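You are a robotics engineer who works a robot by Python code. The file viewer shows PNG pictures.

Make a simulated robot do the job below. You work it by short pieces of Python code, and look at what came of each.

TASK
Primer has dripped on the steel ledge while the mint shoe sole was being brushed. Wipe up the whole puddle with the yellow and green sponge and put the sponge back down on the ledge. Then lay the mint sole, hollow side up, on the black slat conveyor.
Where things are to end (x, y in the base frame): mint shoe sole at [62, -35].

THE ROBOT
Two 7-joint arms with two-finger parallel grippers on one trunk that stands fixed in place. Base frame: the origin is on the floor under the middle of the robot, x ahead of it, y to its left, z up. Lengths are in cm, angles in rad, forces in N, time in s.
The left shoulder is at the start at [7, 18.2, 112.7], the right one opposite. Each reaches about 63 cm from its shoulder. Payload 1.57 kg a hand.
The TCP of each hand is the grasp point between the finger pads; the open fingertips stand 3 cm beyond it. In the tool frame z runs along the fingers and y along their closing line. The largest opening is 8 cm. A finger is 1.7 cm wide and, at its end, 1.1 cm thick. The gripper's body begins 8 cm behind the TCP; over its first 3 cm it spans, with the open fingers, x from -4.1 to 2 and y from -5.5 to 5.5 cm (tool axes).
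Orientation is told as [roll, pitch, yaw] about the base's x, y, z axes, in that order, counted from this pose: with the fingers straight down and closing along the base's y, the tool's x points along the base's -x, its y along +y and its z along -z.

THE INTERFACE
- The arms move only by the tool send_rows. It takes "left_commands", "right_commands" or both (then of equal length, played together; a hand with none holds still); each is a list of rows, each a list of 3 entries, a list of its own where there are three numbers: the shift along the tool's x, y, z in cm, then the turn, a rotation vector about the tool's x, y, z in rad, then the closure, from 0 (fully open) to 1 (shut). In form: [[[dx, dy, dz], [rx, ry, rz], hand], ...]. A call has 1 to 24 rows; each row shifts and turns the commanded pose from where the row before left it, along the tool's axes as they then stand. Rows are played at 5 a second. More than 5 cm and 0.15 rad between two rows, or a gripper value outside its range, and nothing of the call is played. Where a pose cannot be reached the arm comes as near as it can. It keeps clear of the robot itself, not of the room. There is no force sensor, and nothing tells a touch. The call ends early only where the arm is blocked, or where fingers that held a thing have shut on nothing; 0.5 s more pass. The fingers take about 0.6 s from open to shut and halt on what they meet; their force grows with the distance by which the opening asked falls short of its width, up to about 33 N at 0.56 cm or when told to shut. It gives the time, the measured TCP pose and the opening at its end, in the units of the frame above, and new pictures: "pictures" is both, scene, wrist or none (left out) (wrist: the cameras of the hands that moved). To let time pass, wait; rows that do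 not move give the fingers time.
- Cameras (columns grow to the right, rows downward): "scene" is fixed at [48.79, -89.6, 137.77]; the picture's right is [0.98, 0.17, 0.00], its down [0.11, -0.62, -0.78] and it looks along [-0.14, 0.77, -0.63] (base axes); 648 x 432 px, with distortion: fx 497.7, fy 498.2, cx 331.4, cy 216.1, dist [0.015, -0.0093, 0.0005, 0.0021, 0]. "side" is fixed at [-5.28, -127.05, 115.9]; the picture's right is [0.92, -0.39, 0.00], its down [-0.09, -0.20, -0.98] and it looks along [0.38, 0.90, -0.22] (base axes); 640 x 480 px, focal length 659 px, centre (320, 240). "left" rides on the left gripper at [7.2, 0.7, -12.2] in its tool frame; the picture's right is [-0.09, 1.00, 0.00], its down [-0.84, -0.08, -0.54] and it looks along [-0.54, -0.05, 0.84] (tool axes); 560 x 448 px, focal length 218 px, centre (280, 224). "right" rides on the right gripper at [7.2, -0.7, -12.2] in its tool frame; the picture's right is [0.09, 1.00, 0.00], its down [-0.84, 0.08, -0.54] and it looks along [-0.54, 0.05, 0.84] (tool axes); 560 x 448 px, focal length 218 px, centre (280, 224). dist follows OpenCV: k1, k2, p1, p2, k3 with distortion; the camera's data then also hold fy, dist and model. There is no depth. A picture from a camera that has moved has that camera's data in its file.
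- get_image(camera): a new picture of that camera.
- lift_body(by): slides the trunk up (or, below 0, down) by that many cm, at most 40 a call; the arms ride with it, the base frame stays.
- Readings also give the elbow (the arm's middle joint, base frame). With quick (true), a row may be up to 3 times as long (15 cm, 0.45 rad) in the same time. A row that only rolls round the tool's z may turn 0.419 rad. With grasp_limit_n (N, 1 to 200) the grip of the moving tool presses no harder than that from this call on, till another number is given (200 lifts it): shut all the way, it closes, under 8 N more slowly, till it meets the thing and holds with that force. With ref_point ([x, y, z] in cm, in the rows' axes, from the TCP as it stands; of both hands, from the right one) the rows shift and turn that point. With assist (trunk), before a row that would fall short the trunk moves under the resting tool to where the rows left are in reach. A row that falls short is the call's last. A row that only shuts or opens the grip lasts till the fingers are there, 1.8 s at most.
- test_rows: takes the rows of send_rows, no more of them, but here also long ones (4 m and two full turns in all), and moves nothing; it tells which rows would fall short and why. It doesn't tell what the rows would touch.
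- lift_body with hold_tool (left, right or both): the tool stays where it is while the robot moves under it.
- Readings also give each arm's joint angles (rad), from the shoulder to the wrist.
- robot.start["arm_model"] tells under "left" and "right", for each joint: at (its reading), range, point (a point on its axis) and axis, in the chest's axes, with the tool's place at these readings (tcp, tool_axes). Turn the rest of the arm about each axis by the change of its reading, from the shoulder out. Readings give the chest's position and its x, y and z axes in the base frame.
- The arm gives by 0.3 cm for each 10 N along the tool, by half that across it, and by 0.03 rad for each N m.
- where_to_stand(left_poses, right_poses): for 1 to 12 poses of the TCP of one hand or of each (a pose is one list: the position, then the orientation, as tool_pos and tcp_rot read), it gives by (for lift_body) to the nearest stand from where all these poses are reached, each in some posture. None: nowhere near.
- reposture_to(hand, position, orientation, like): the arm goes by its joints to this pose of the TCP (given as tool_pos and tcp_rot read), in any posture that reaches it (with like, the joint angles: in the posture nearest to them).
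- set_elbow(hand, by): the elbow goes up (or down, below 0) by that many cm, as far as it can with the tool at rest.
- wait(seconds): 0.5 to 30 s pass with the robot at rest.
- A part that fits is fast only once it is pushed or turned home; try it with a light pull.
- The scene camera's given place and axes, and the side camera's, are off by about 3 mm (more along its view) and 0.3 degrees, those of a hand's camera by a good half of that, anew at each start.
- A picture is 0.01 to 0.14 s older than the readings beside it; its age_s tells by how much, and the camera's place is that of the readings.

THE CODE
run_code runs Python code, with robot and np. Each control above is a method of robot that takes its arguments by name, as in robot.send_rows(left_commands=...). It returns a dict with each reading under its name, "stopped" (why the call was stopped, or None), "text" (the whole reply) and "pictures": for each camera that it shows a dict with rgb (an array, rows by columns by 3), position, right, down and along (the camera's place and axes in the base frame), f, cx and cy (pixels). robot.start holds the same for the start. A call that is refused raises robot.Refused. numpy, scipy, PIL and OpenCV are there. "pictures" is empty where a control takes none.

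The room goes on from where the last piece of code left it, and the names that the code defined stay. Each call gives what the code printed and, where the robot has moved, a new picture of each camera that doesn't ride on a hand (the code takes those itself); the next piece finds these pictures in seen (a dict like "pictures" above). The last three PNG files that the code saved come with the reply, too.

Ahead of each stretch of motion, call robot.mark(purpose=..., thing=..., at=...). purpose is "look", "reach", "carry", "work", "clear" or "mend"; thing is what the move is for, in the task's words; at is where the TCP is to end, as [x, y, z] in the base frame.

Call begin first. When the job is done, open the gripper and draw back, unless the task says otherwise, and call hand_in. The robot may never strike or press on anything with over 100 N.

Request:
begin()

```text
The code runs in /workdir/runs/start0.
time: 0.0
left_tool_pos: [34.66, 25.29, 110.94]
left_tcp_rot: [0.0, 0.0, -0.002]
left_opening: 8.0
left_joint angles: [2.292, 0.901, -1.738, 1.466, -1.154, 2.011, -2.52]
left_elbow: [18.79, 34.04, 122.37]
right_tool_pos: [22.26, -24.27, 109.3]
right_tcp_rot: [0.0, 0.003, -0.001]
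right_opening: 7.97
right_joint angles: [0.225, 2.154, 0.419, 2.147, -0.721, 1.726, -2.433]
right_elbow: [6.03, -35.71, 125.71]
trunk travel left (down, up): [-76.4, 17.6]
chest position: [0.19, -0.08, 112.63]
chest axes: [[1.0, -0.0002, -0.0017], [0.0002, 1.0, 0.0001], [0.0017, -0.0001, 1.0]]
at 0 s; pictures: scene, side
```

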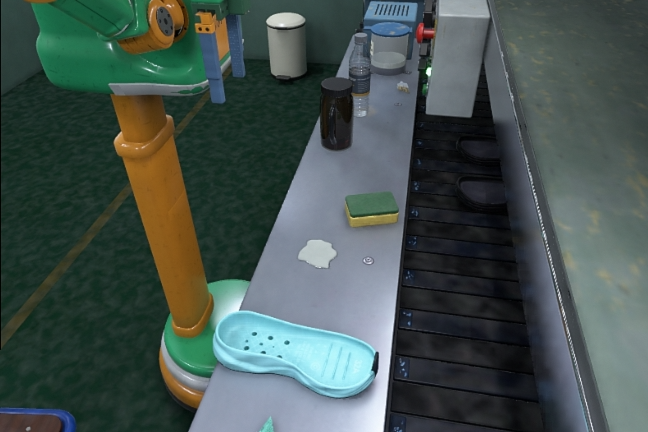

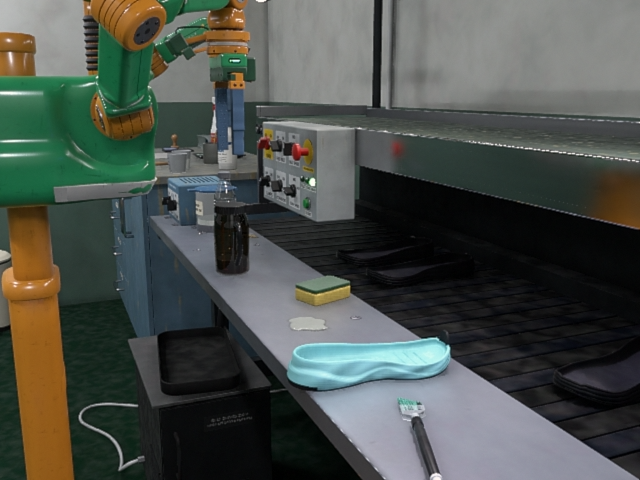

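```python
from PIL import Image
import cv2
s=robot.start
print(s.keys())
for k,v in s.items():
    if k not in('pictures','text'): print(k,v)
P={}
for c in ['scene','side','left','right']:
    r=robot.get_image(camera=c)
    p=r['pictures'][c]; P[c]=p
    print(c,{k:v for k,v in p.items() if k!='rgb'})
    Image.fromarray(p['rgb']).resize((p['rgb'].shape[1]*2,p['rgb'].shape[0]*2),Image.LANCZOS).save(f'{c}0.png')
```

```text
dict_keys(['stopped', 'text', 'time', 'left_tool_pos', 'left_tcp_rot', 'left_opening', 'left_joint angles', 'left_elbow', 'right_tool_pos', 'right_tcp_rot', 'right_opening', 'right_joint angles', 'right_elbow', 'trunk travel left (down, up)', 'chest position', 'chest axes', 'pictures', 'arm_model'])
stopped None
time 0.0
left_tool_pos [34.66, 25.29, 110.94]
left_tcp_rot [0.0, 0.0, -0.002]
left_opening 8.0
left_joint angles [2.292, 0.901, -1.738, 1.466, -1.154, 2.011, -2.52]
left_elbow [18.79, 34.04, 122.37]
right_tool_pos [22.26, -24.27, 109.3]
right_tcp_rot [0.0, 0.003, -0.001]
right_opening 7.97
right_joint angles [0.225, 2.154, 0.419, 2.147, -0.721, 1.726, -2.433]
right_elbow [6.03, -35.71, 125.71]
trunk travel left (down, up) [-76.4, 17.6]
chest position [0.19, -0.08, 112.63]
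chest axes [[1.0, -0.0002, -0.0017], [0.0002, 1.0, 0.0001], [0.0017, -0.0001, 1.0]]
arm_model {'left': {'at': [2.29197, 0.90076, -1.73782, 1.46538, -1.15314, 2.01079, -2.5206], 'range': [[-1.15192, 2.96706], [-0.40143, 2.56563], [-2.56563, 2.56563], [0.03491, 2.51327], [-2.86234, 2.86234], [-2.00713, 2.00713], [-3.00197, 3.00197]], 'point': [[6.81, 12.99, -0.01], [6.81, 18.21, -0.01], [9.87, 23.35, 2.68], [18.53, 33.96, 9.83], [24.14, 32.46, 13.41], [34.22, 25.24, 19.27], [34.23, 25.24, 13.77]], 'axis': [[0.0, -1.0, 0.0001], [-0.6615, 0.0001, 0.7499], [-0.4657, -0.7839, -0.4107], [0.5546, 0.1032, -0.8257], [-0.7348, 0.5263, -0.4278], [0.5819, 0.8133, 0.0012], [-0.0024, 0.0003, 1.0]], 'slides': [False, False, False, False, False, False, False], 'tcp': [34.27, 25.23, -1.73], 'tool_axes': [[-1.0, 0.0001, -0.0024], [0.0001, 1.0, -0.0003], [0.0024, -0.0003, -1.0]]}, 'right': {'at': [0.2255, 2.15443, 0.41888, 2.14763, -0.72152, 1.72631, -2.43281], 'range': [[-1.15192, 2.96706], [-0.40143, 2.56563], [-2.56563, 2.56563], [0.03491, 2.51327], [-2.86234, 2.86234], [-2.00713, 2.00713], [-3.00197, 3.00197]], 'point': [[6.81, -12.97, -0.01], [6.81, -18.19, -0.01], [6.0, -23.66, 3.51], [5.93, -35.92, 12.92], [11.52, -33.06, 15.59], [21.8, -24.25, 17.74], [21.82, -24.25, 12.24]], 'axis': [[0.0, -1.0, 0.0001], [-0.9743, 0.0, -0.2251], [-0.1241, -0.8344, 0.537], [-0.5678, 0.5035, 0.6512], [0.7497, 0.6429, 0.1567], [-0.6508, 0.7593, -0.0015], [0.0024, 0.0, -1.0]], 'slides': [False, False, False, False, False, False, False], 'tcp': [21.85, -24.25, -3.26], 'tool_axes': [[-1.0, 0.0002, -0.0024], [0.0002, 1.0, 0.0], [0.0024, 0.0, -1.0]]}}
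scene {'position': array([ 48.79, -89.6 , 137.77]), 'right': array([0.9848, 0.1739, 0.    ]), 'down': array([ 0.1091, -0.618 , -0.7786]), 'along': array([-0.1354,  0.7667, -0.6275]), 'f': 497.7, 'cx': 331.4, 'cy': 216.1, 'fy': 498.2, 'dist': array([ 0.015 , -0.0093,  0.0005,  0.0021,  0.    ]), 'model': 'radial', 'age_s': 0.055}
side {'position': array([  -5.28, -127.05,  115.9 ]), 'right': array([ 0.9215, -0.3883,  0.    ]), 'down': array([-0.0855, -0.2028, -0.9755]), 'along': array([ 0.3788,  0.8989, -0.2201]), 'f': 659.4, 'cx': 320.0, 'cy': 240.0, 'age_s': 0.072}
left {'position': array([ 27.49,  25.92, 122.95]), 'right': array([ 9.410e-02,  9.955e-01, -8.000e-04]), 'down': array([ 0.8371, -0.0787,  0.5414]), 'along': array([ 0.5389, -0.0517, -0.8408]), 'f': 217.7, 'cx': 280.0, 'cy': 224.0, 'age_s': 0.037}
right {'position': array([ 15.02, -24.87, 121.61]), 'right': array([-9.170e-02,  9.958e-01, -1.000e-04]), 'down': array([0.8364, 0.0772, 0.5426]), 'along': array([ 0.5403,  0.0497, -0.84  ]), 'f': 217.7, 'cx': 280.0, 'cy': 224.0, 'age_s': 0.034}
at 0 s; pictures: side0.png, left0.png, right0.png
```

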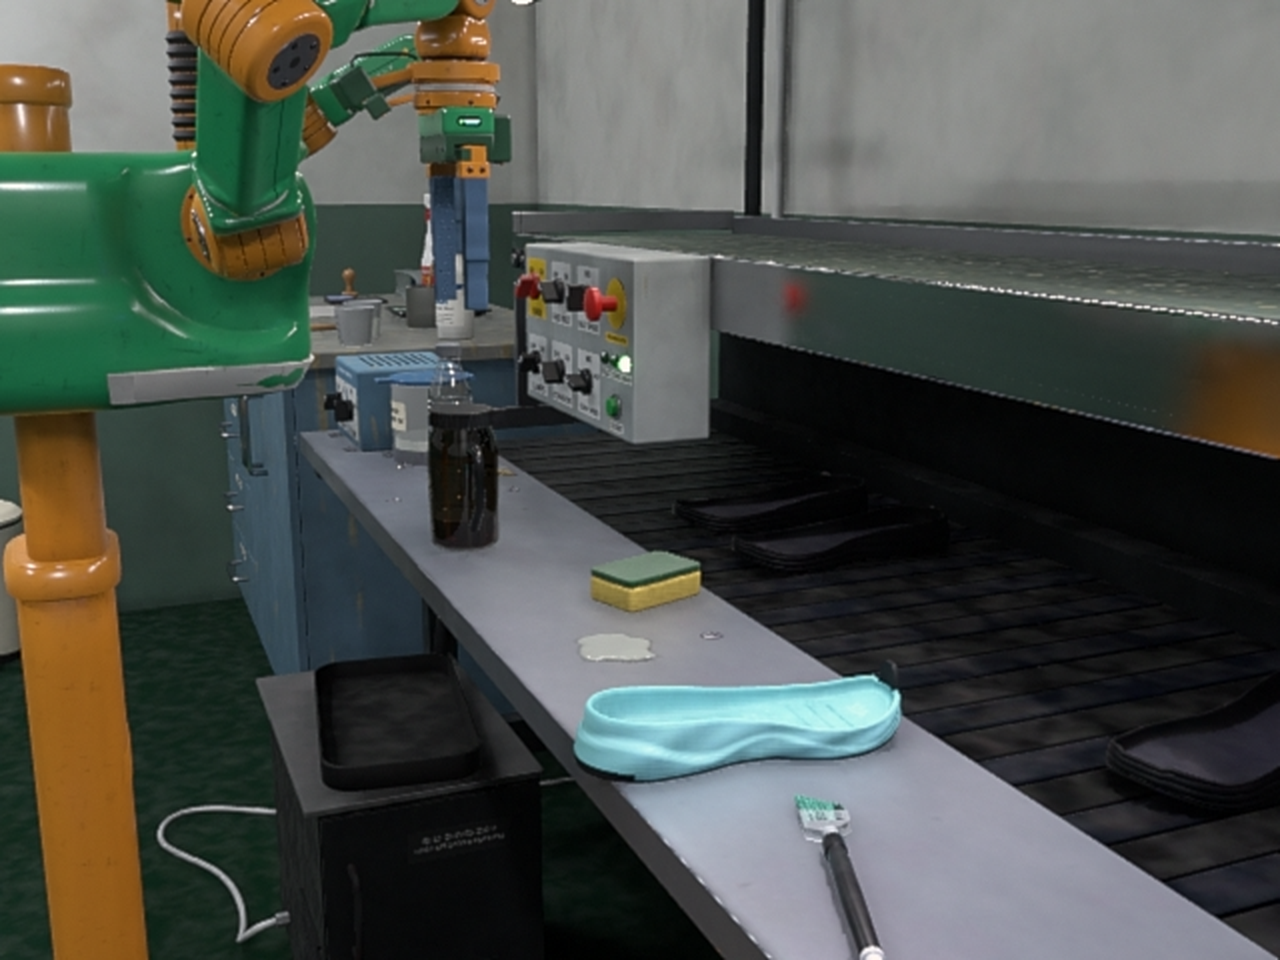

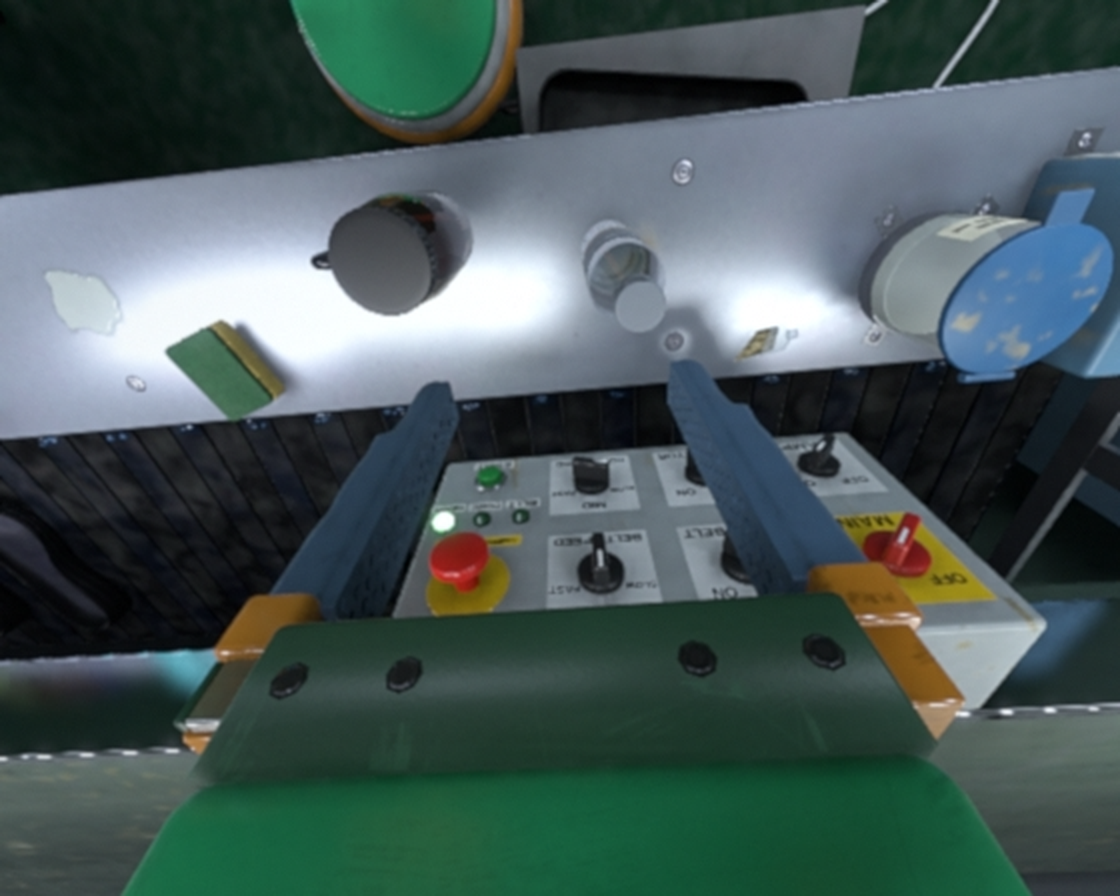

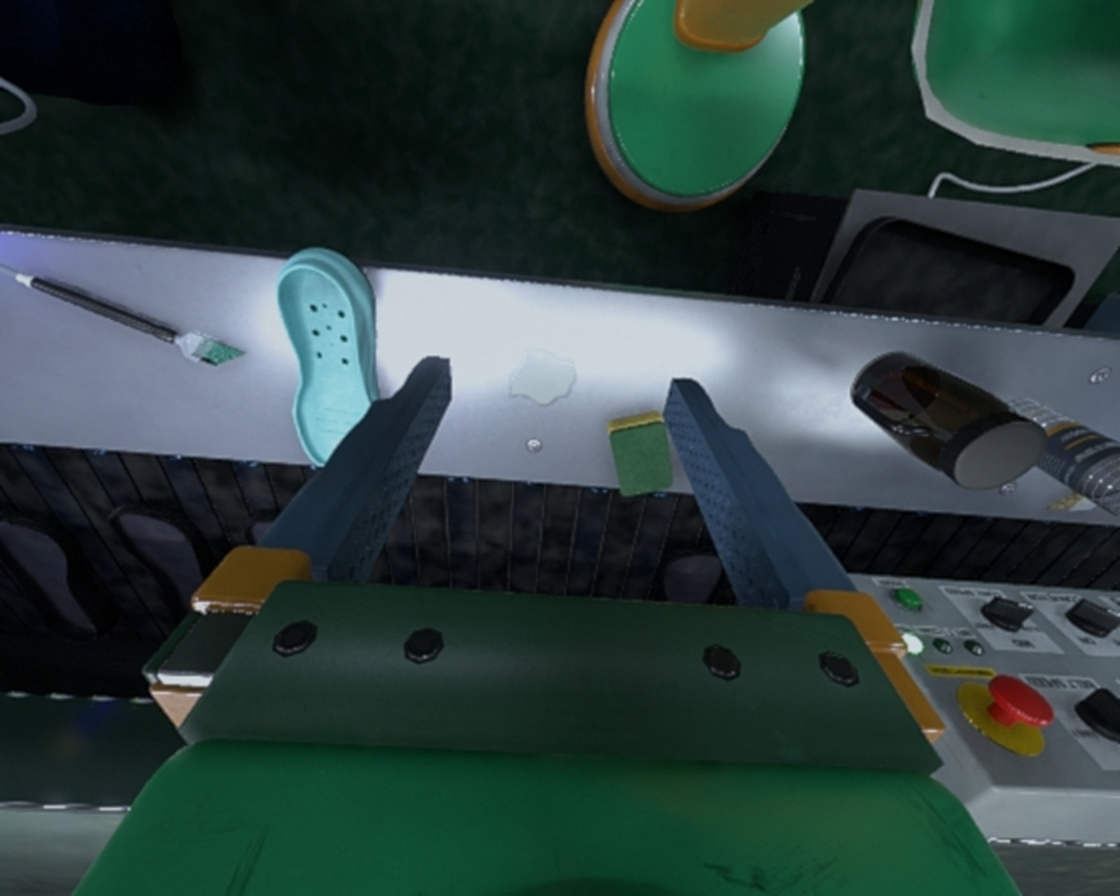

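```python
def crop(p,box,sc,name,gamma=1.0,grid=10):
    x0,y0,x1,y1=box
    a=p['rgb'][y0:y1,x0:x1].astype(float)/255
    a=(a**gamma*255).astype(np.uint8)
    a=cv2.resize(a,None,fx=sc,fy=sc,interpolation=cv2.INTER_CUBIC).copy()
    if grid:
        for x in range((x0//grid+1)*grid,x1,grid):
            X=int((x-x0+.5)*sc); cv2.line(a,(X,0),(X,8),(255,0,0),1); 
            if x%(2*grid)==0: cv2.putText(a,str(x),(X-12,20),cv2.FONT_HERSHEY_SIMPLEX,.4,(255,60,60),1)
        for y in range((y0//grid+1)*grid,y1,grid):
            Y=int((y-y0+.5)*sc); cv2.line(a,(0,Y),(8,Y),(255,0,0),1)
            if y%(2*grid)==0: cv2.putText(a,str(y),(10,Y+4),cv2.FONT_HERSHEY_SIMPLEX,.4,(255,60,60),1)
    Image.fromarray(a).save(name)
def ray(p,u,v):
    x=(u-p['cx'])/p['f']; y=(v-p['cy'])/p.get('fy',p['f'])
    if 'dist' in p:
        K=np.array([[p['f'],0,p['cx']],[0,p['fy'],p['cy']],[0,0,1]])
        x,y=cv2.undistortPoints(np.array([[[u,v]]],float),K,np.array(p['dist']))[0,0]
    d=x*np.array(p['right'])+y*np.array(p['down'])+np.array(p['along'])
    return np.array(p['position'],float),d/np.linalg.norm(d)
def onz(p,u,v,z):
    o,d=ray(p,u,v); return o+d*(z-o[2])/d[2]
def proj(p,X):
    X=np.atleast_2d(np.array(X,float))-p['position']
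    x=X@p['right']/(X@p['along']); y=X@p['down']/(X@p['along'])
    if 'dist' in p:
        k1,k2,p1,p2,k3=p['dist']; r2=x*x+y*y; f=1+k1*r2+k2*r2**2
        x,y=x*f+2*p1*x*y+p2*(r2+2*x*x), y*f+p1*(r2+2*y*y)+2*p2*x*y
    return np.c_[x*p['f']+p['cx'],y*p.get('fy',p['f'])+p['cy']]
def tri(obs):
    A=np.zeros((3,3));b=np.zeros(3)
    for p,u,v in obs:
        o,d=ray(p,u,v); M=np.eye(3)-np.outer(d,d); A+=M;b+=M@o
    X=np.linalg.solve(A,b)
    return X.round(2),[ (proj(p,X)[0]-[u,v]).round(1) for p,u,v in obs]
np.set_printoptions(suppress=True,precision=3)
crop(P['scene'],(280,170,430,290),8,'a.png')
crop(P['side'],(270,260,380,345),10,'b.png')
crop(P['right'],(240,160,350,260),10,'c.png')
```

```text
at 0 s; pictures: a.png, b.png, c.png
```

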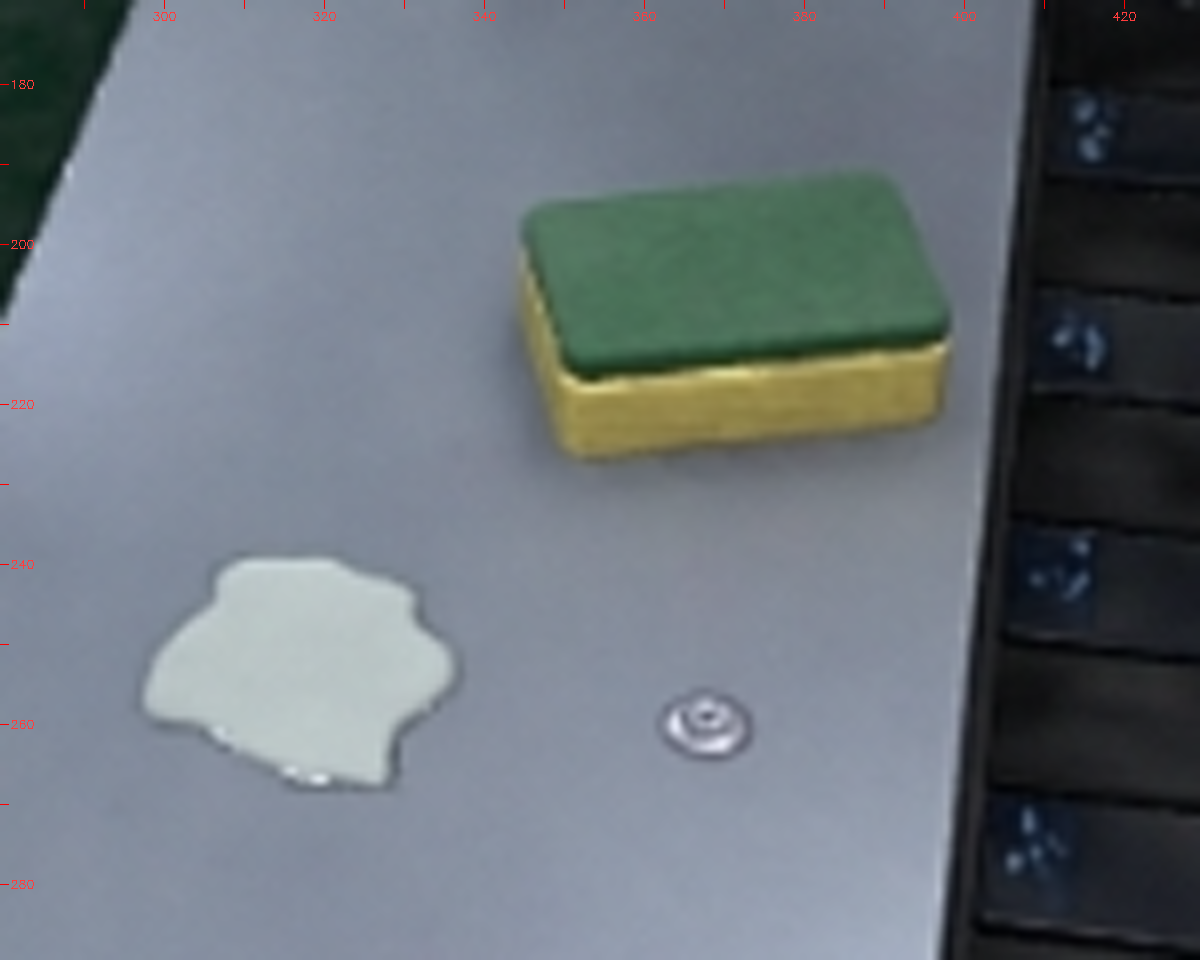

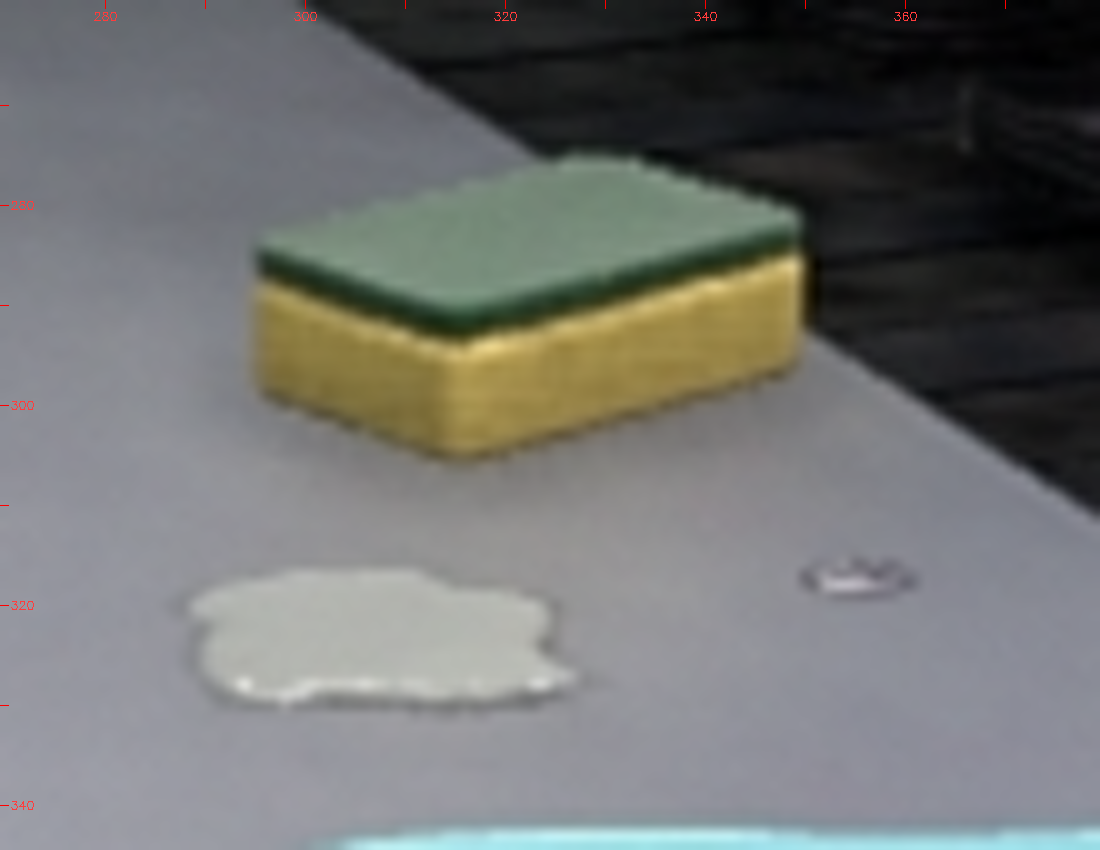

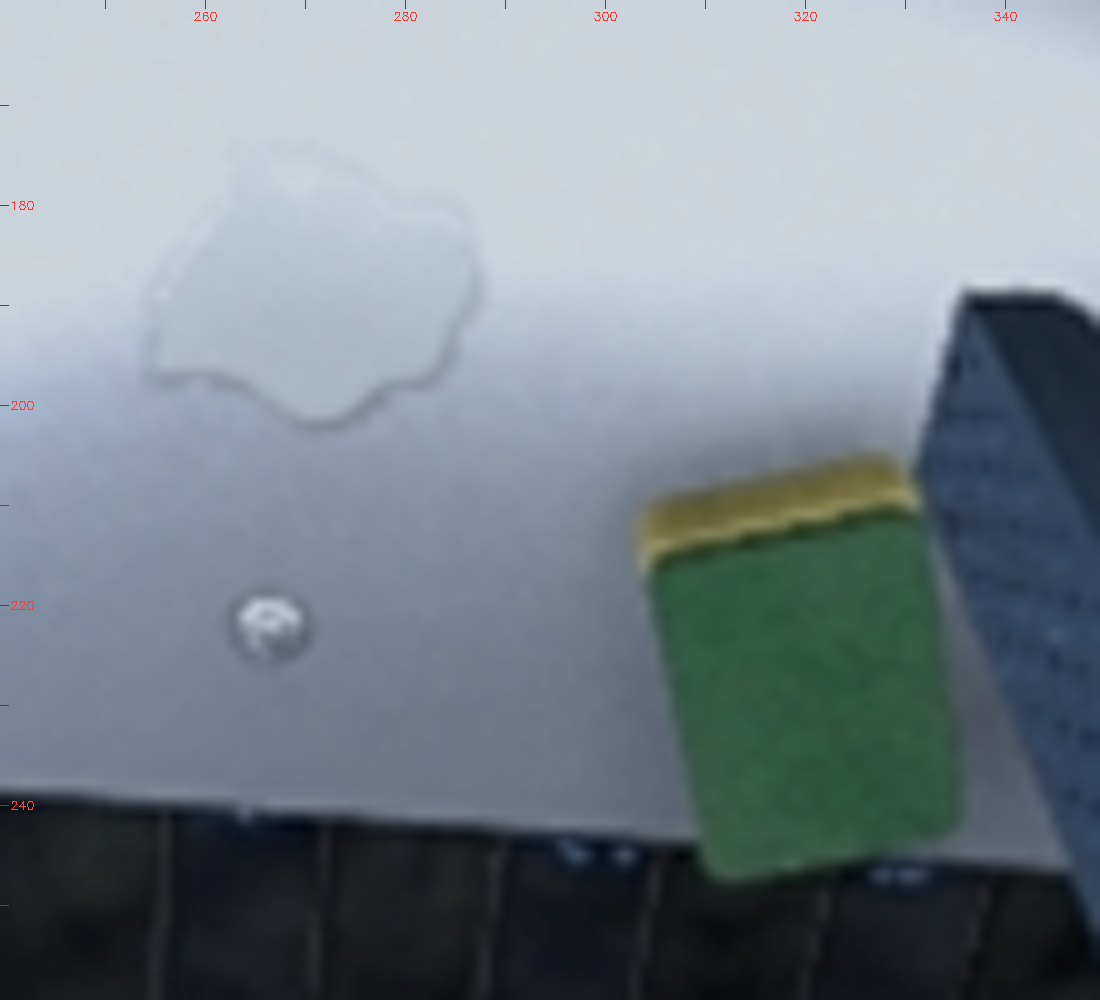

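```python
S,D,R,L=P['scene'],P['side'],P['right'],P['left']
print('screw',tri([(S,367.6,260),(D,355.2,317.5),(R,266.4,222.4),(L,67.5,191.3)]))
print('screw',tri([(S,367.6,260),(R,266.4,222.4)]),tri([(R,266.4,222.4),(L,67.5,191.3)]),tri([(S,367.6,260),(D,355.2,317.5)]))
print('pud tip',tri([(S,328,267.5),(D,327,327.5),(R,254.3,197.3)]))
# sponge top corners
print('near-left',tri([(S,350,214.3),(D,315,290.5),(R,304,216.5),(L,82.7,175)]))
print('near-right',tri([(S,398.7,209.3),(D,351,280.7),(R,310.3,248.5),(L,116,210)]))
print('far-right',tri([(S,390.5,190.5),(D,329,274.2),(R,336,242.5)]))
print('far-left',tri([(S,344.2,195),(D,294,283.7),(R,331.8,210.5)]))
print('bottom nl',tri([(S,350,227.5),(D,315,305.8),(R,303,210)]))
crop(P['scene'],(200,295,400,415),6,'a.png')
crop(P['side'],(275,320,465,405),6,'b.png')
crop(P['right'],(120,110,220,245),8,'c.png')
```

```text
screw (array([ 44.05, -25.59,  76.17]), [array([0.3, 0.6]), array([-1.5,  0.1]), array([-0.1, -0.1]), array([0.1, 1. ])])
screw (array([ 44.  , -25.57,  76.3 ]), [array([ 0., -0.]), array([-0., -0.])]) (array([ 43.93, -25.54,  76.17]), [array([ 0.2, -0.5]), array([-0. ,  0.6])]) (array([ 44.11, -25.82,  76.36]), [array([0.4, 0.8]), array([-0.7, -0.5])])
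pud tip (array([ 37.44, -28.72,  76.32]), [array([0. , 0.2]), array([-0.1, -0.1]), array([0., 0.])])
near-left (array([ 39.73, -17.01,  79.2 ]), [array([1.1, 0.5]), array([-1.6,  0.7]), array([ 0.5, -0.1]), array([-1.1,  1. ])])
near-right (array([ 48.56, -14.14,  79.36]), [array([0.7, 0.5]), array([-1.7,  0.6]), array([ 0.3, -0.6]), array([-0.6,  1.8])])
far-right (array([46.47, -8.32, 79.45]), [array([0.4, 0.1]), array([-1.2,  0.4]), array([-0.4,  0.7])])
far-left (array([ 37.69, -11.33,  79.37]), [array([0.8, 0.2]), array([-1.4, -0.1]), array([-0.5,  0.4])])
bottom nl (array([ 39.76, -17.22,  76.32]), [array([ 0.7, -0.3]), array([-1. ,  0.3]), array([-0.5,  0.2])])
at 0 s; pictures: a.png, b.png, c.png
```

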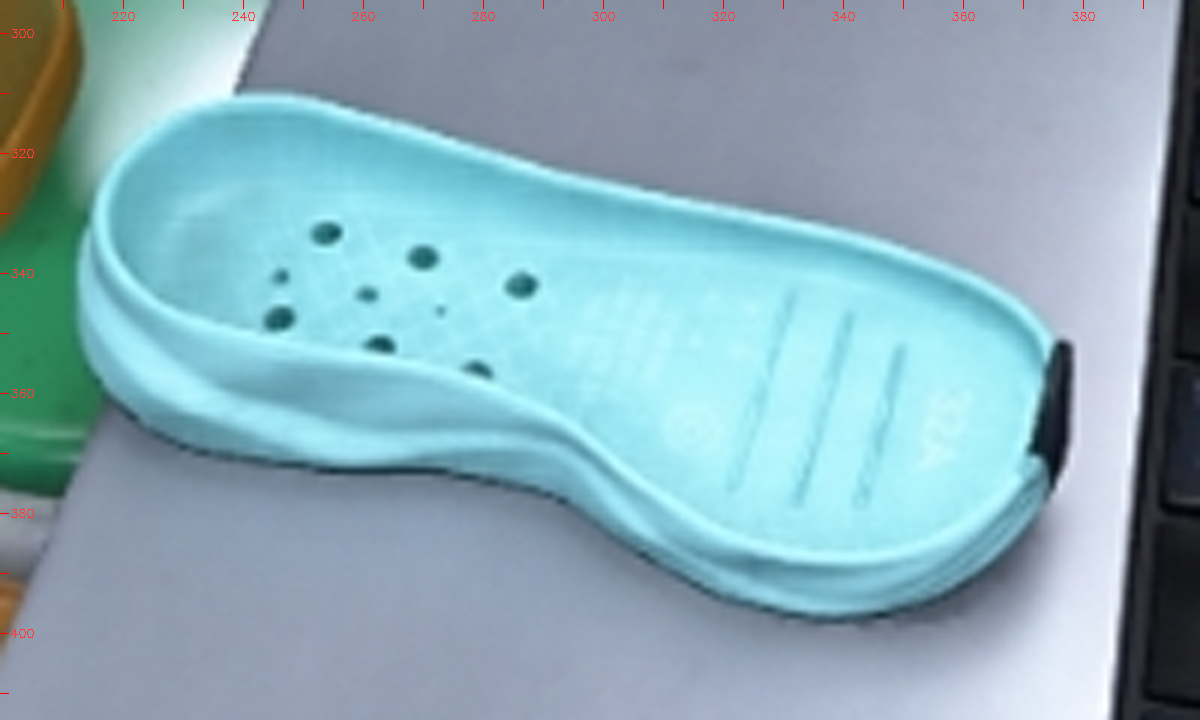

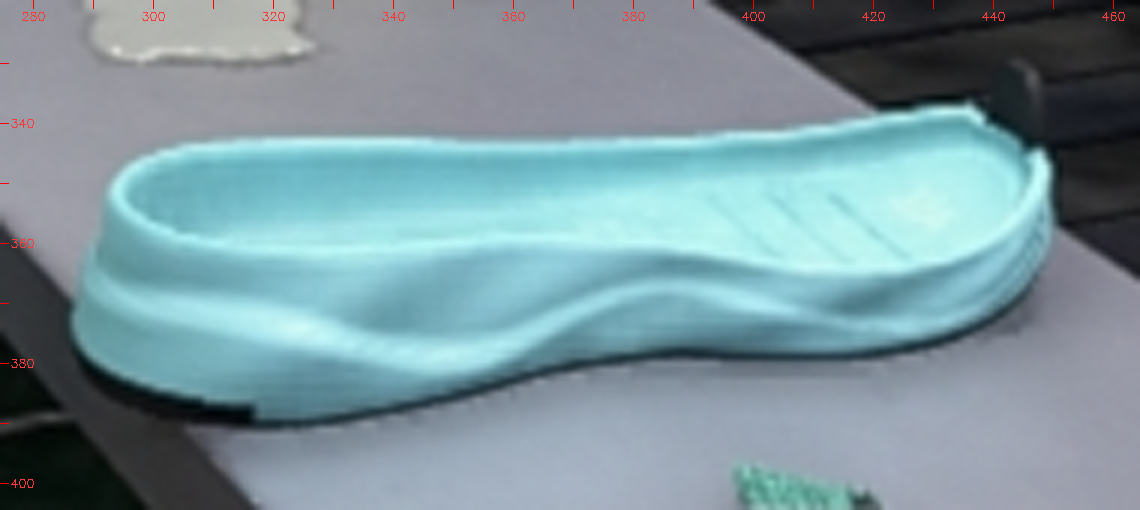

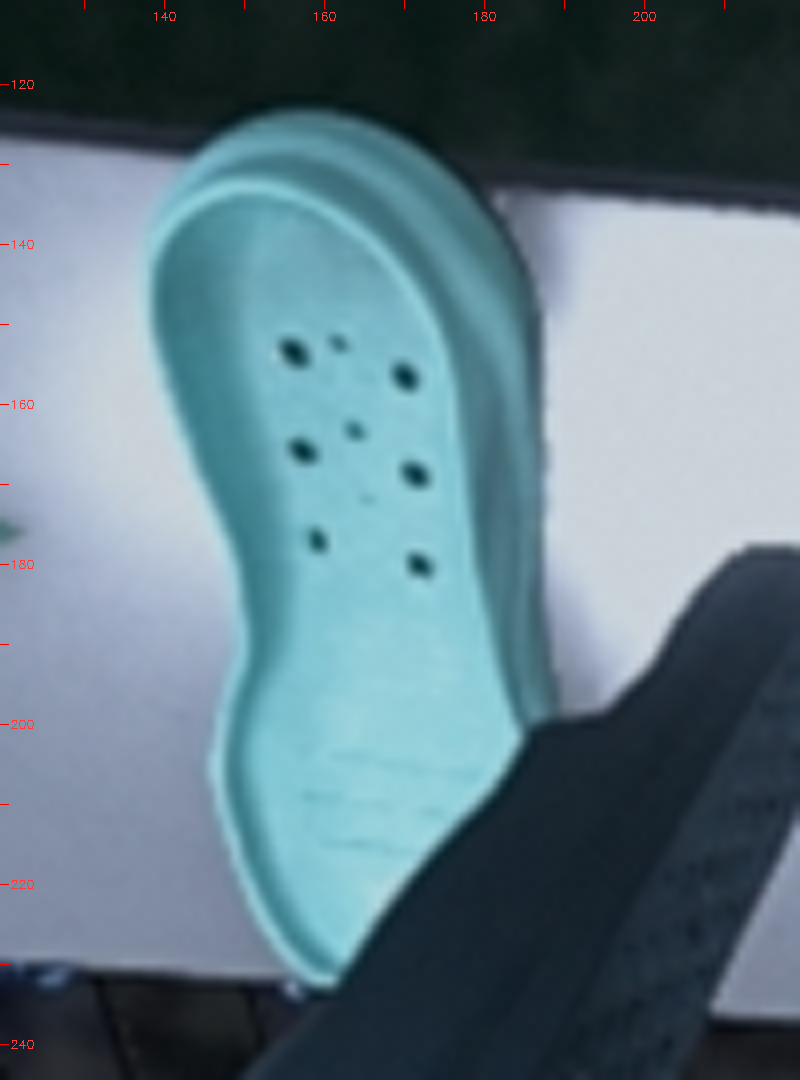

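```python
for a,b in [((253.8,333.3),(170,156.5)),((270,337.3),(171.3,168.7)),((286.3,342),(171.9,180.1)),((246,347.6),(156.2,153.5)),((246.3,340.5),(161.7,152.4)),((260.7,343.5),(163.9,163.3))]:
    print('hole',tri([(S,*a),(R,*b)]))
print('tab top',tri([(S,377,358),(D,444.5,329.5)]))
def ortho(p,z,xr,yr,sc,gamma=1.0,grid=5):
    xs=np.arange(xr[0],xr[1],1/sc); ys=np.arange(yr[1],yr[0],-1/sc)
    X,Y=np.meshgrid(xs,ys); uv=proj(p,np.c_[X.ravel(),Y.ravel(),np.full(X.size,z)]).astype(np.float32)
    a=cv2.remap(p['rgb'],uv[:,0].reshape(X.shape),uv[:,1].reshape(X.shape),cv2.INTER_CUBIC)
    a=((a/255.)**gamma*255).astype(np.uint8)
    b=a.copy()
    for x in np.arange(np.ceil(xr[0]/grid)*grid,xr[1],grid):
        c=int(round((x-xr[0])*sc)); cv2.line(b,(c,0),(c,a.shape[0]),(255,0,0),1); cv2.putText(b,str(int(x)),(c+2,12),0,.45,(255,255,0),1)
    for y in np.arange(np.ceil(yr[0]/grid)*grid,yr[1],grid):
        c=int(round((yr[1]-y)*sc)); cv2.line(b,(0,c),(a.shape[1],c),(255,0,0),1); cv2.putText(b,str(int(y)),(2,c-2),0,.45,(255,255,0),1)
    return cv2.addWeighted(a,.45,b,.55,0)
Image.fromarray(ortho(S,76.3,(15,90),(-65,15),13,.6)).save('a.png')
crop(S,(324,0,648,432),3,'b.png',.5,20)
crop(D,(240,90,640,450),3,'c.png',.5,20)
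```

```text
hole (array([ 29.27, -45.62,  77.77]), [array([-0.2,  0.1]), array([0.1, 0.1])])
hole (array([ 31.82, -45.84,  77.69]), [array([-0.2,  0.1]), array([0.1, 0.1])])
hole (array([ 34.38, -46.19,  77.62]), [array([-0.2,  0.1]), array([0.1, 0.1])])
hole (array([ 28.92, -48.25,  77.76]), [array([-0.1,  0. ]), array([0., 0.])])
hole (array([ 28.59, -47.09,  77.81]), [array([-0.2,  0. ]), array([0.1, 0.1])])
hole (array([ 30.8 , -47.14,  77.7 ]), [array([-0.1,  0. ]), array([0., 0.])])
tab top (array([ 47.73, -49.12,  81.37]), [array([-0.6, -1. ]), array([0.9, 0.6])])
at 0 s; pictures: a.png, b.png, c.png
```

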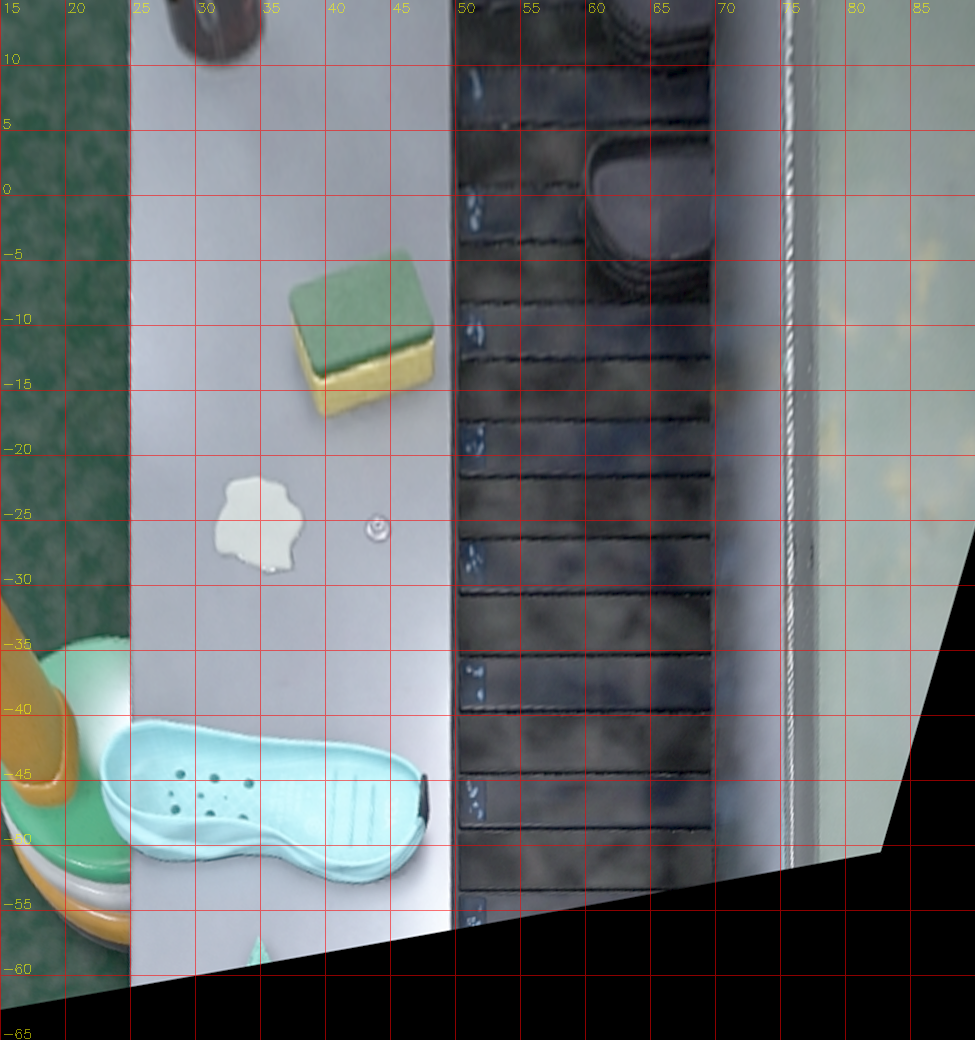

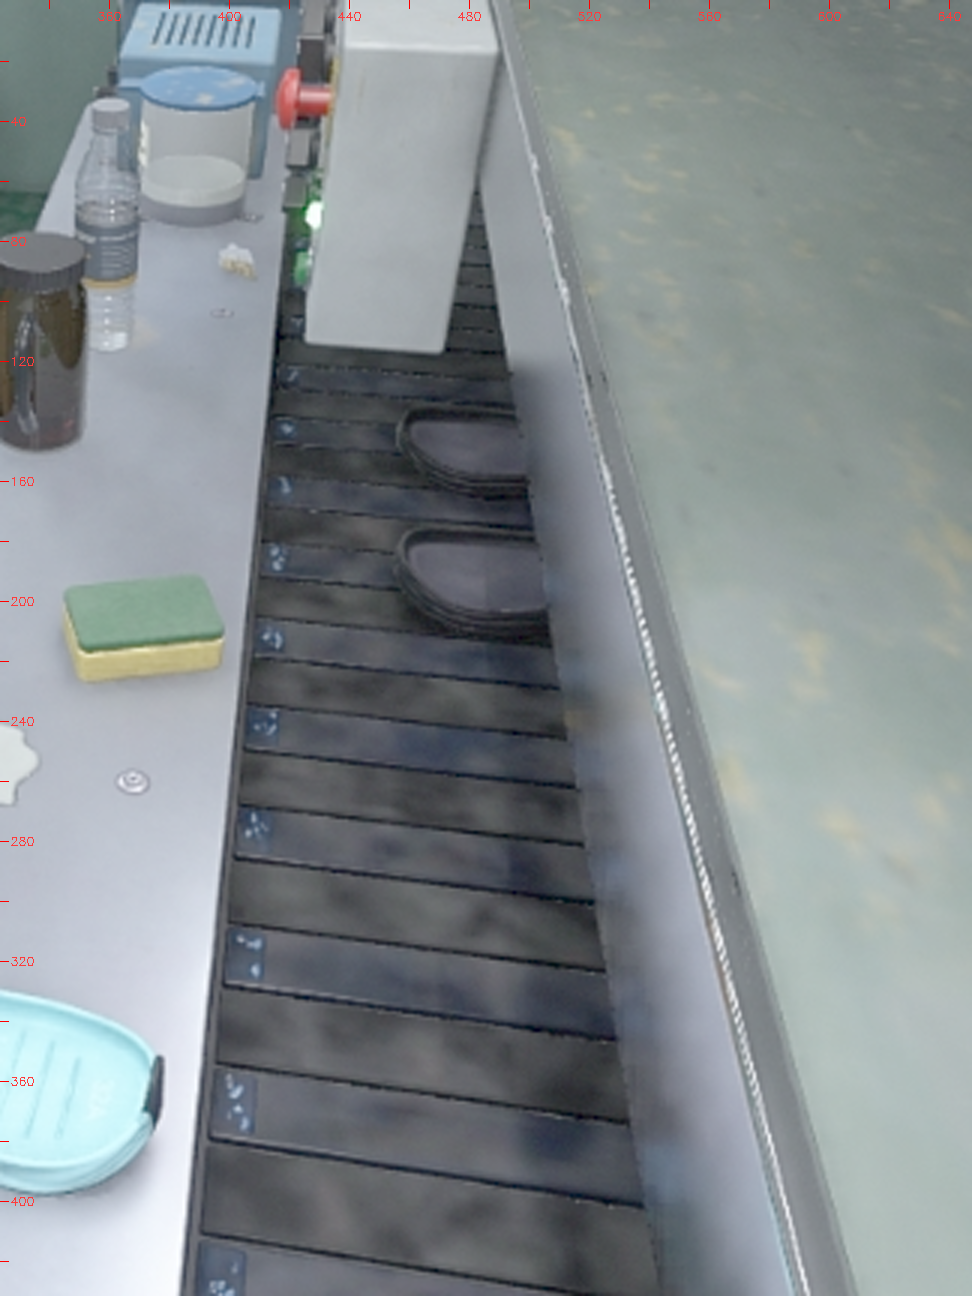

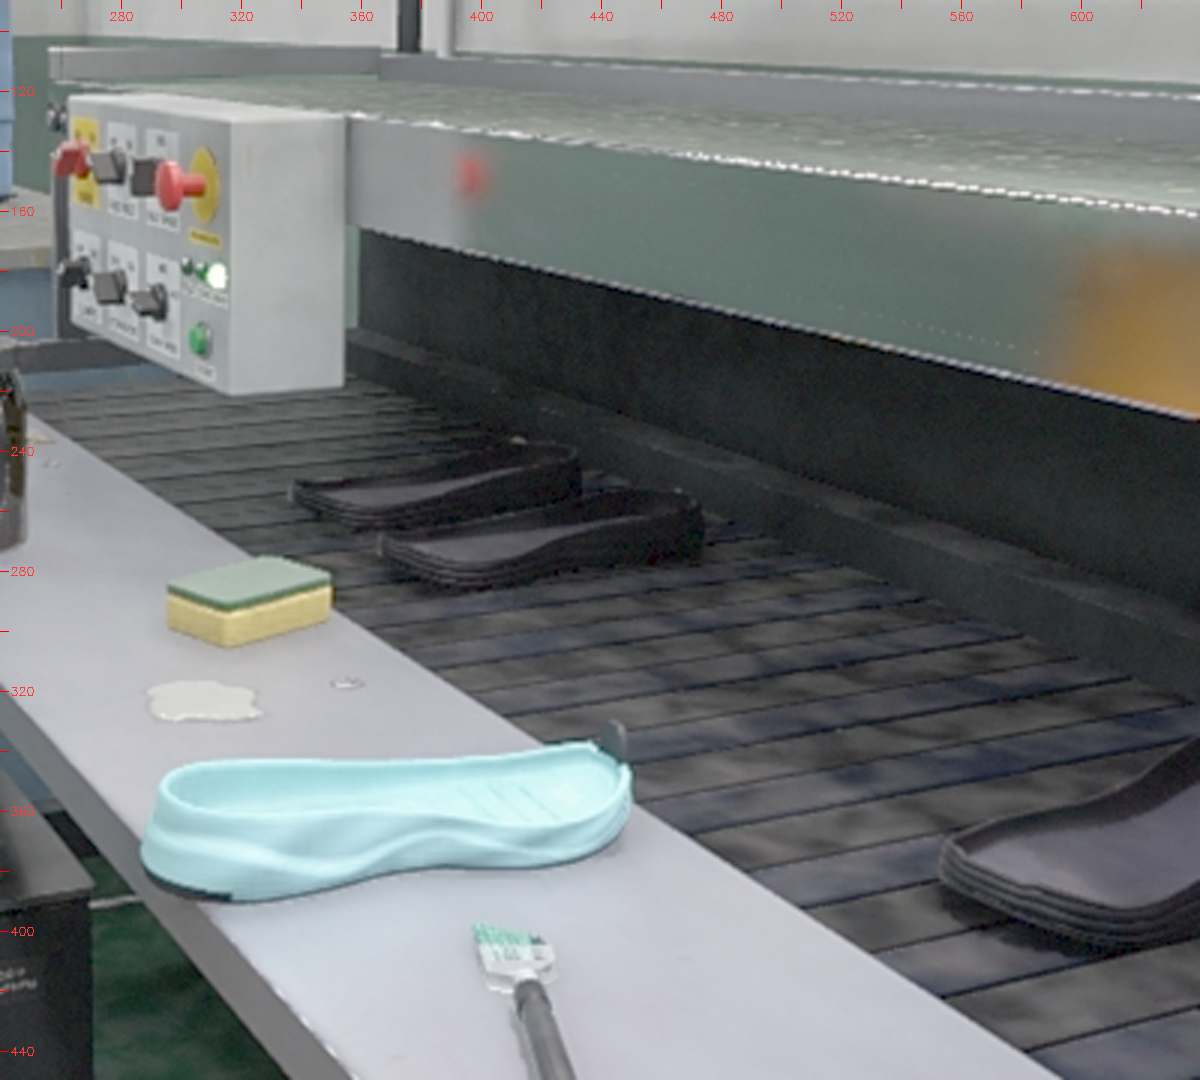

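```python
def xz(obs):
    A=np.zeros((2,2));b=np.zeros(2)
    for p,u,v in obs:
        o,d=ray(p,u,v); o=o[[0,2]];d=d[[0,2]];d/=np.linalg.norm(d); M=np.eye(2)-np.outer(d,d);A+=M;b+=M@o
    return np.linalg.solve(A,b)
print('shelf bottom edge',xz([(S,324+600/3,940/3),(D,240+900/3,90+350/3)]))
print('shelf top edge',xz([(S,324+710/3,920/3),(D,240+900/3,90+180/3)]))
print('box',tri([(S,324+307/3,343/3),(D,240+230/3,90+394/3)]),tri([(S,324+443/3,352/3),(D,240+344/3,90+386/3)]),tri([(S,324+343/3,50/3),(D,240+231/3,90+122/3)]))
print('estop',tri([(S,324+285/3,98/3),(D,240+168/3,90+186/3)]))
print('ledge far edge',xz([(S,324+216/3,930/3),(D,240+800/3,90+905/3),(R,270,241)]))
print('black sole toe',tri([(S,324+397/3,555/3),(D,240+380/3,90+540/3)]))
# slat marks
print(tri([(S,408.8,275.5),(R,264,241.3)]),tri([(S,412,240.5),(R,299,244.7)]),tri([(S,414.5,212),(R,329.5,247)]))
crop(R,(0,200,400,360),3,'a.png',.5,20)
crop(L,(0,150,280,340),4,'b.png',.5,20)
Image.fromarray(np.hstack([ortho(p,75,(45,90),(-75,5),9,.5) for p in (S,D,R)])).save('c.png')
```

```text
shelf bottom edge [61.879 99.291]
shelf top edge [ 61.987 107.519]
box (array([52.09, 11.24, 86.62]), [array([0.2, 0.4]), array([-0.3, -0.3])]) (array([61.8 , 11.37, 86.59]), [array([0.5, 0.9]), array([-0.6, -0.7])]) (array([ 51.88,  10.54, 107.44]), [array([0.3, 0.7]), array([-0.4, -0.6])])
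estop (array([ 48.63,  15.46, 102.5 ]), [array([0.5, 1.2]), array([-0.7, -1. ])])
ledge far edge [49.756 76.349]
black sole toe (array([59.7 , -0.01, 76.81]), [array([-0.4, -0.6]), array([0.5, 0.5])])
(array([ 51.52, -25.93,  74.14]), [array([ 0.2, -0.2]), array([-0.1, -0.2])]) (array([ 51.69, -16.3 ,  74.13]), [array([ 0.6, -0.6]), array([-0.2, -0.5])]) (array([51.67, -7.74, 74.33]), [array([ 0.2, -0.2]), array([-0.1, -0.2])])
at 0 s; pictures: a.png, b.png, c.png
```

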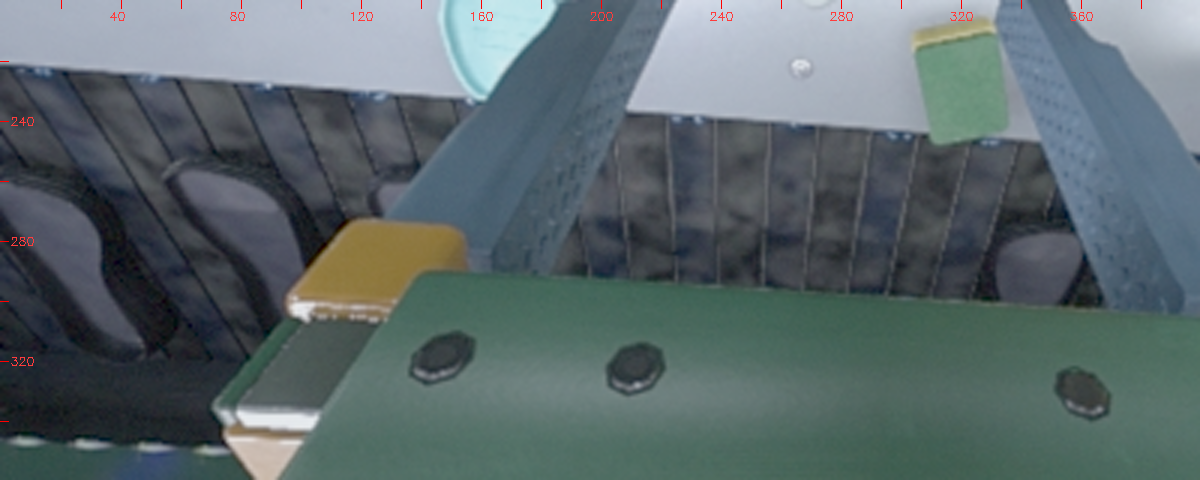

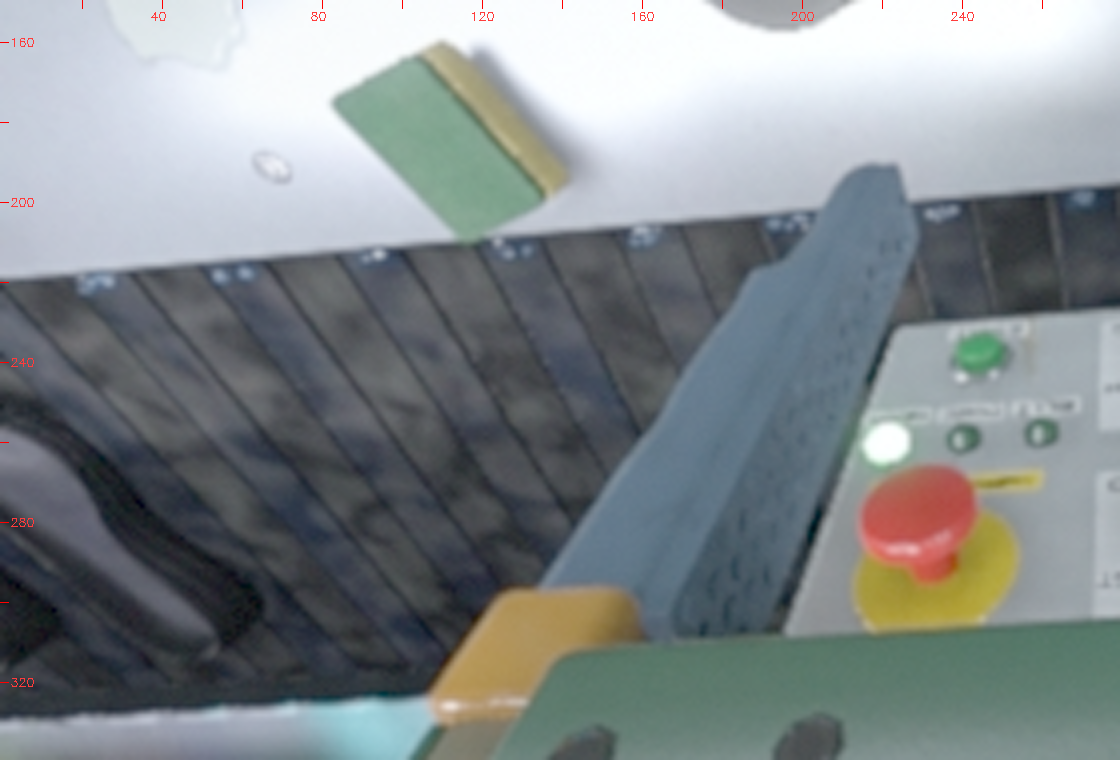

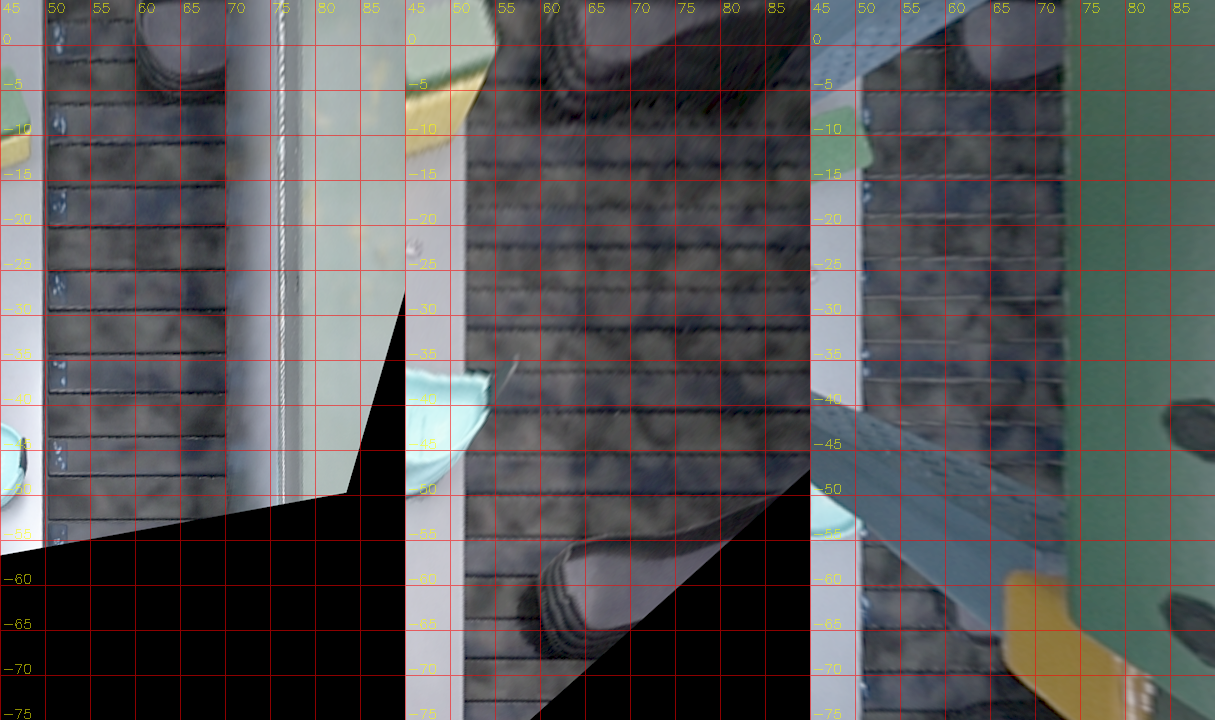

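```python
Image.fromarray(np.vstack([np.hstack([ortho(p,z,(20,52),(-57,-38),20,1,2) for p in (S,R)]) for z in (76.5,78.5,80.3)])).save('a.png')
Image.fromarray(np.hstack([ortho(p,74.3,(45,90),(-75,5),9,.5) for p in (S,D,R)])).save('c.png')
# rim by curve matching scene<->right
def cs(pts): return np.array(pts)/6+[200-.5,295-.5]
def cr(pts): return np.array(pts)/8+[120-.5,110-.5]
def dens(a,n=40): return np.vstack([np.linspace(a[i],a[i+1],n) for i in range(len(a)-1)])
nearS=cs([(130,290),(180,320),(250,342),(330,357),(420,369),(500,392),(570,428),(620,472),(680,520)])
farS=cs([(200,104),(260,97),(330,108),(420,135),(500,160),(570,180),(650,196),(740,212)])
nearR=dens(cr([(175,220),(155,260),(148,300),(156,360),(178,430),(210,500),(238,570),(246,630),(238,680),(218,740),(217,800),(235,870)]))
farR=dens(cr([(290,192),(350,220),(400,265),(435,325),(452,390),(462,470),(474,560),(492,640),(520,725)]))
for nm,a,b in(('near',nearS,nearR),('far',farS,farR)):
    for q in a:
        o,d=ray(S,*q);best=None
        for w in b:
            o2,d2=ray(R,*w); n=np.cross(d,d2); e=abs((o2-o)@n)/np.linalg.norm(n)
            if best is None or e<best[0]:best=(e,w)
        print(nm,round(best[0],2),tri([(S,*q),(R,*best[1])])[0])
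```

```text
near 0.0 [ 25.92 -49.51  79.84]
near 0.01 [ 27.4  -50.2   79.96]
near 0.01 [ 29.15 -50.41  79.83]
near 0.02 [ 31.02 -50.35  79.62]
near 0.0 [ 33.1  -50.14  79.39]
near 0.01 [ 35.   -50.23  79.1 ]
near 0.0 [ 36.76 -50.72  78.86]
near 0.01 [ 38.07 -51.4   78.48]
near 0.0 [ 39.64 -52.26  78.31]
far 0.0 [ 25.86 -44.15  80.22]
far 0.01 [ 27.22 -43.59  80.11]
far 0.02 [ 28.98 -43.52  79.96]
far 0.02 [ 31.35 -43.73  79.7 ]
far 0.01 [ 33.41 -43.92  79.4 ]
far 0.02 [ 35.19 -43.97  79.09]
far 0.02 [ 37.18 -43.88  78.79]
far 0.84 [ 39.02 -43.8   78.2 ]
at 0 s; pictures: a.png, c.png
```

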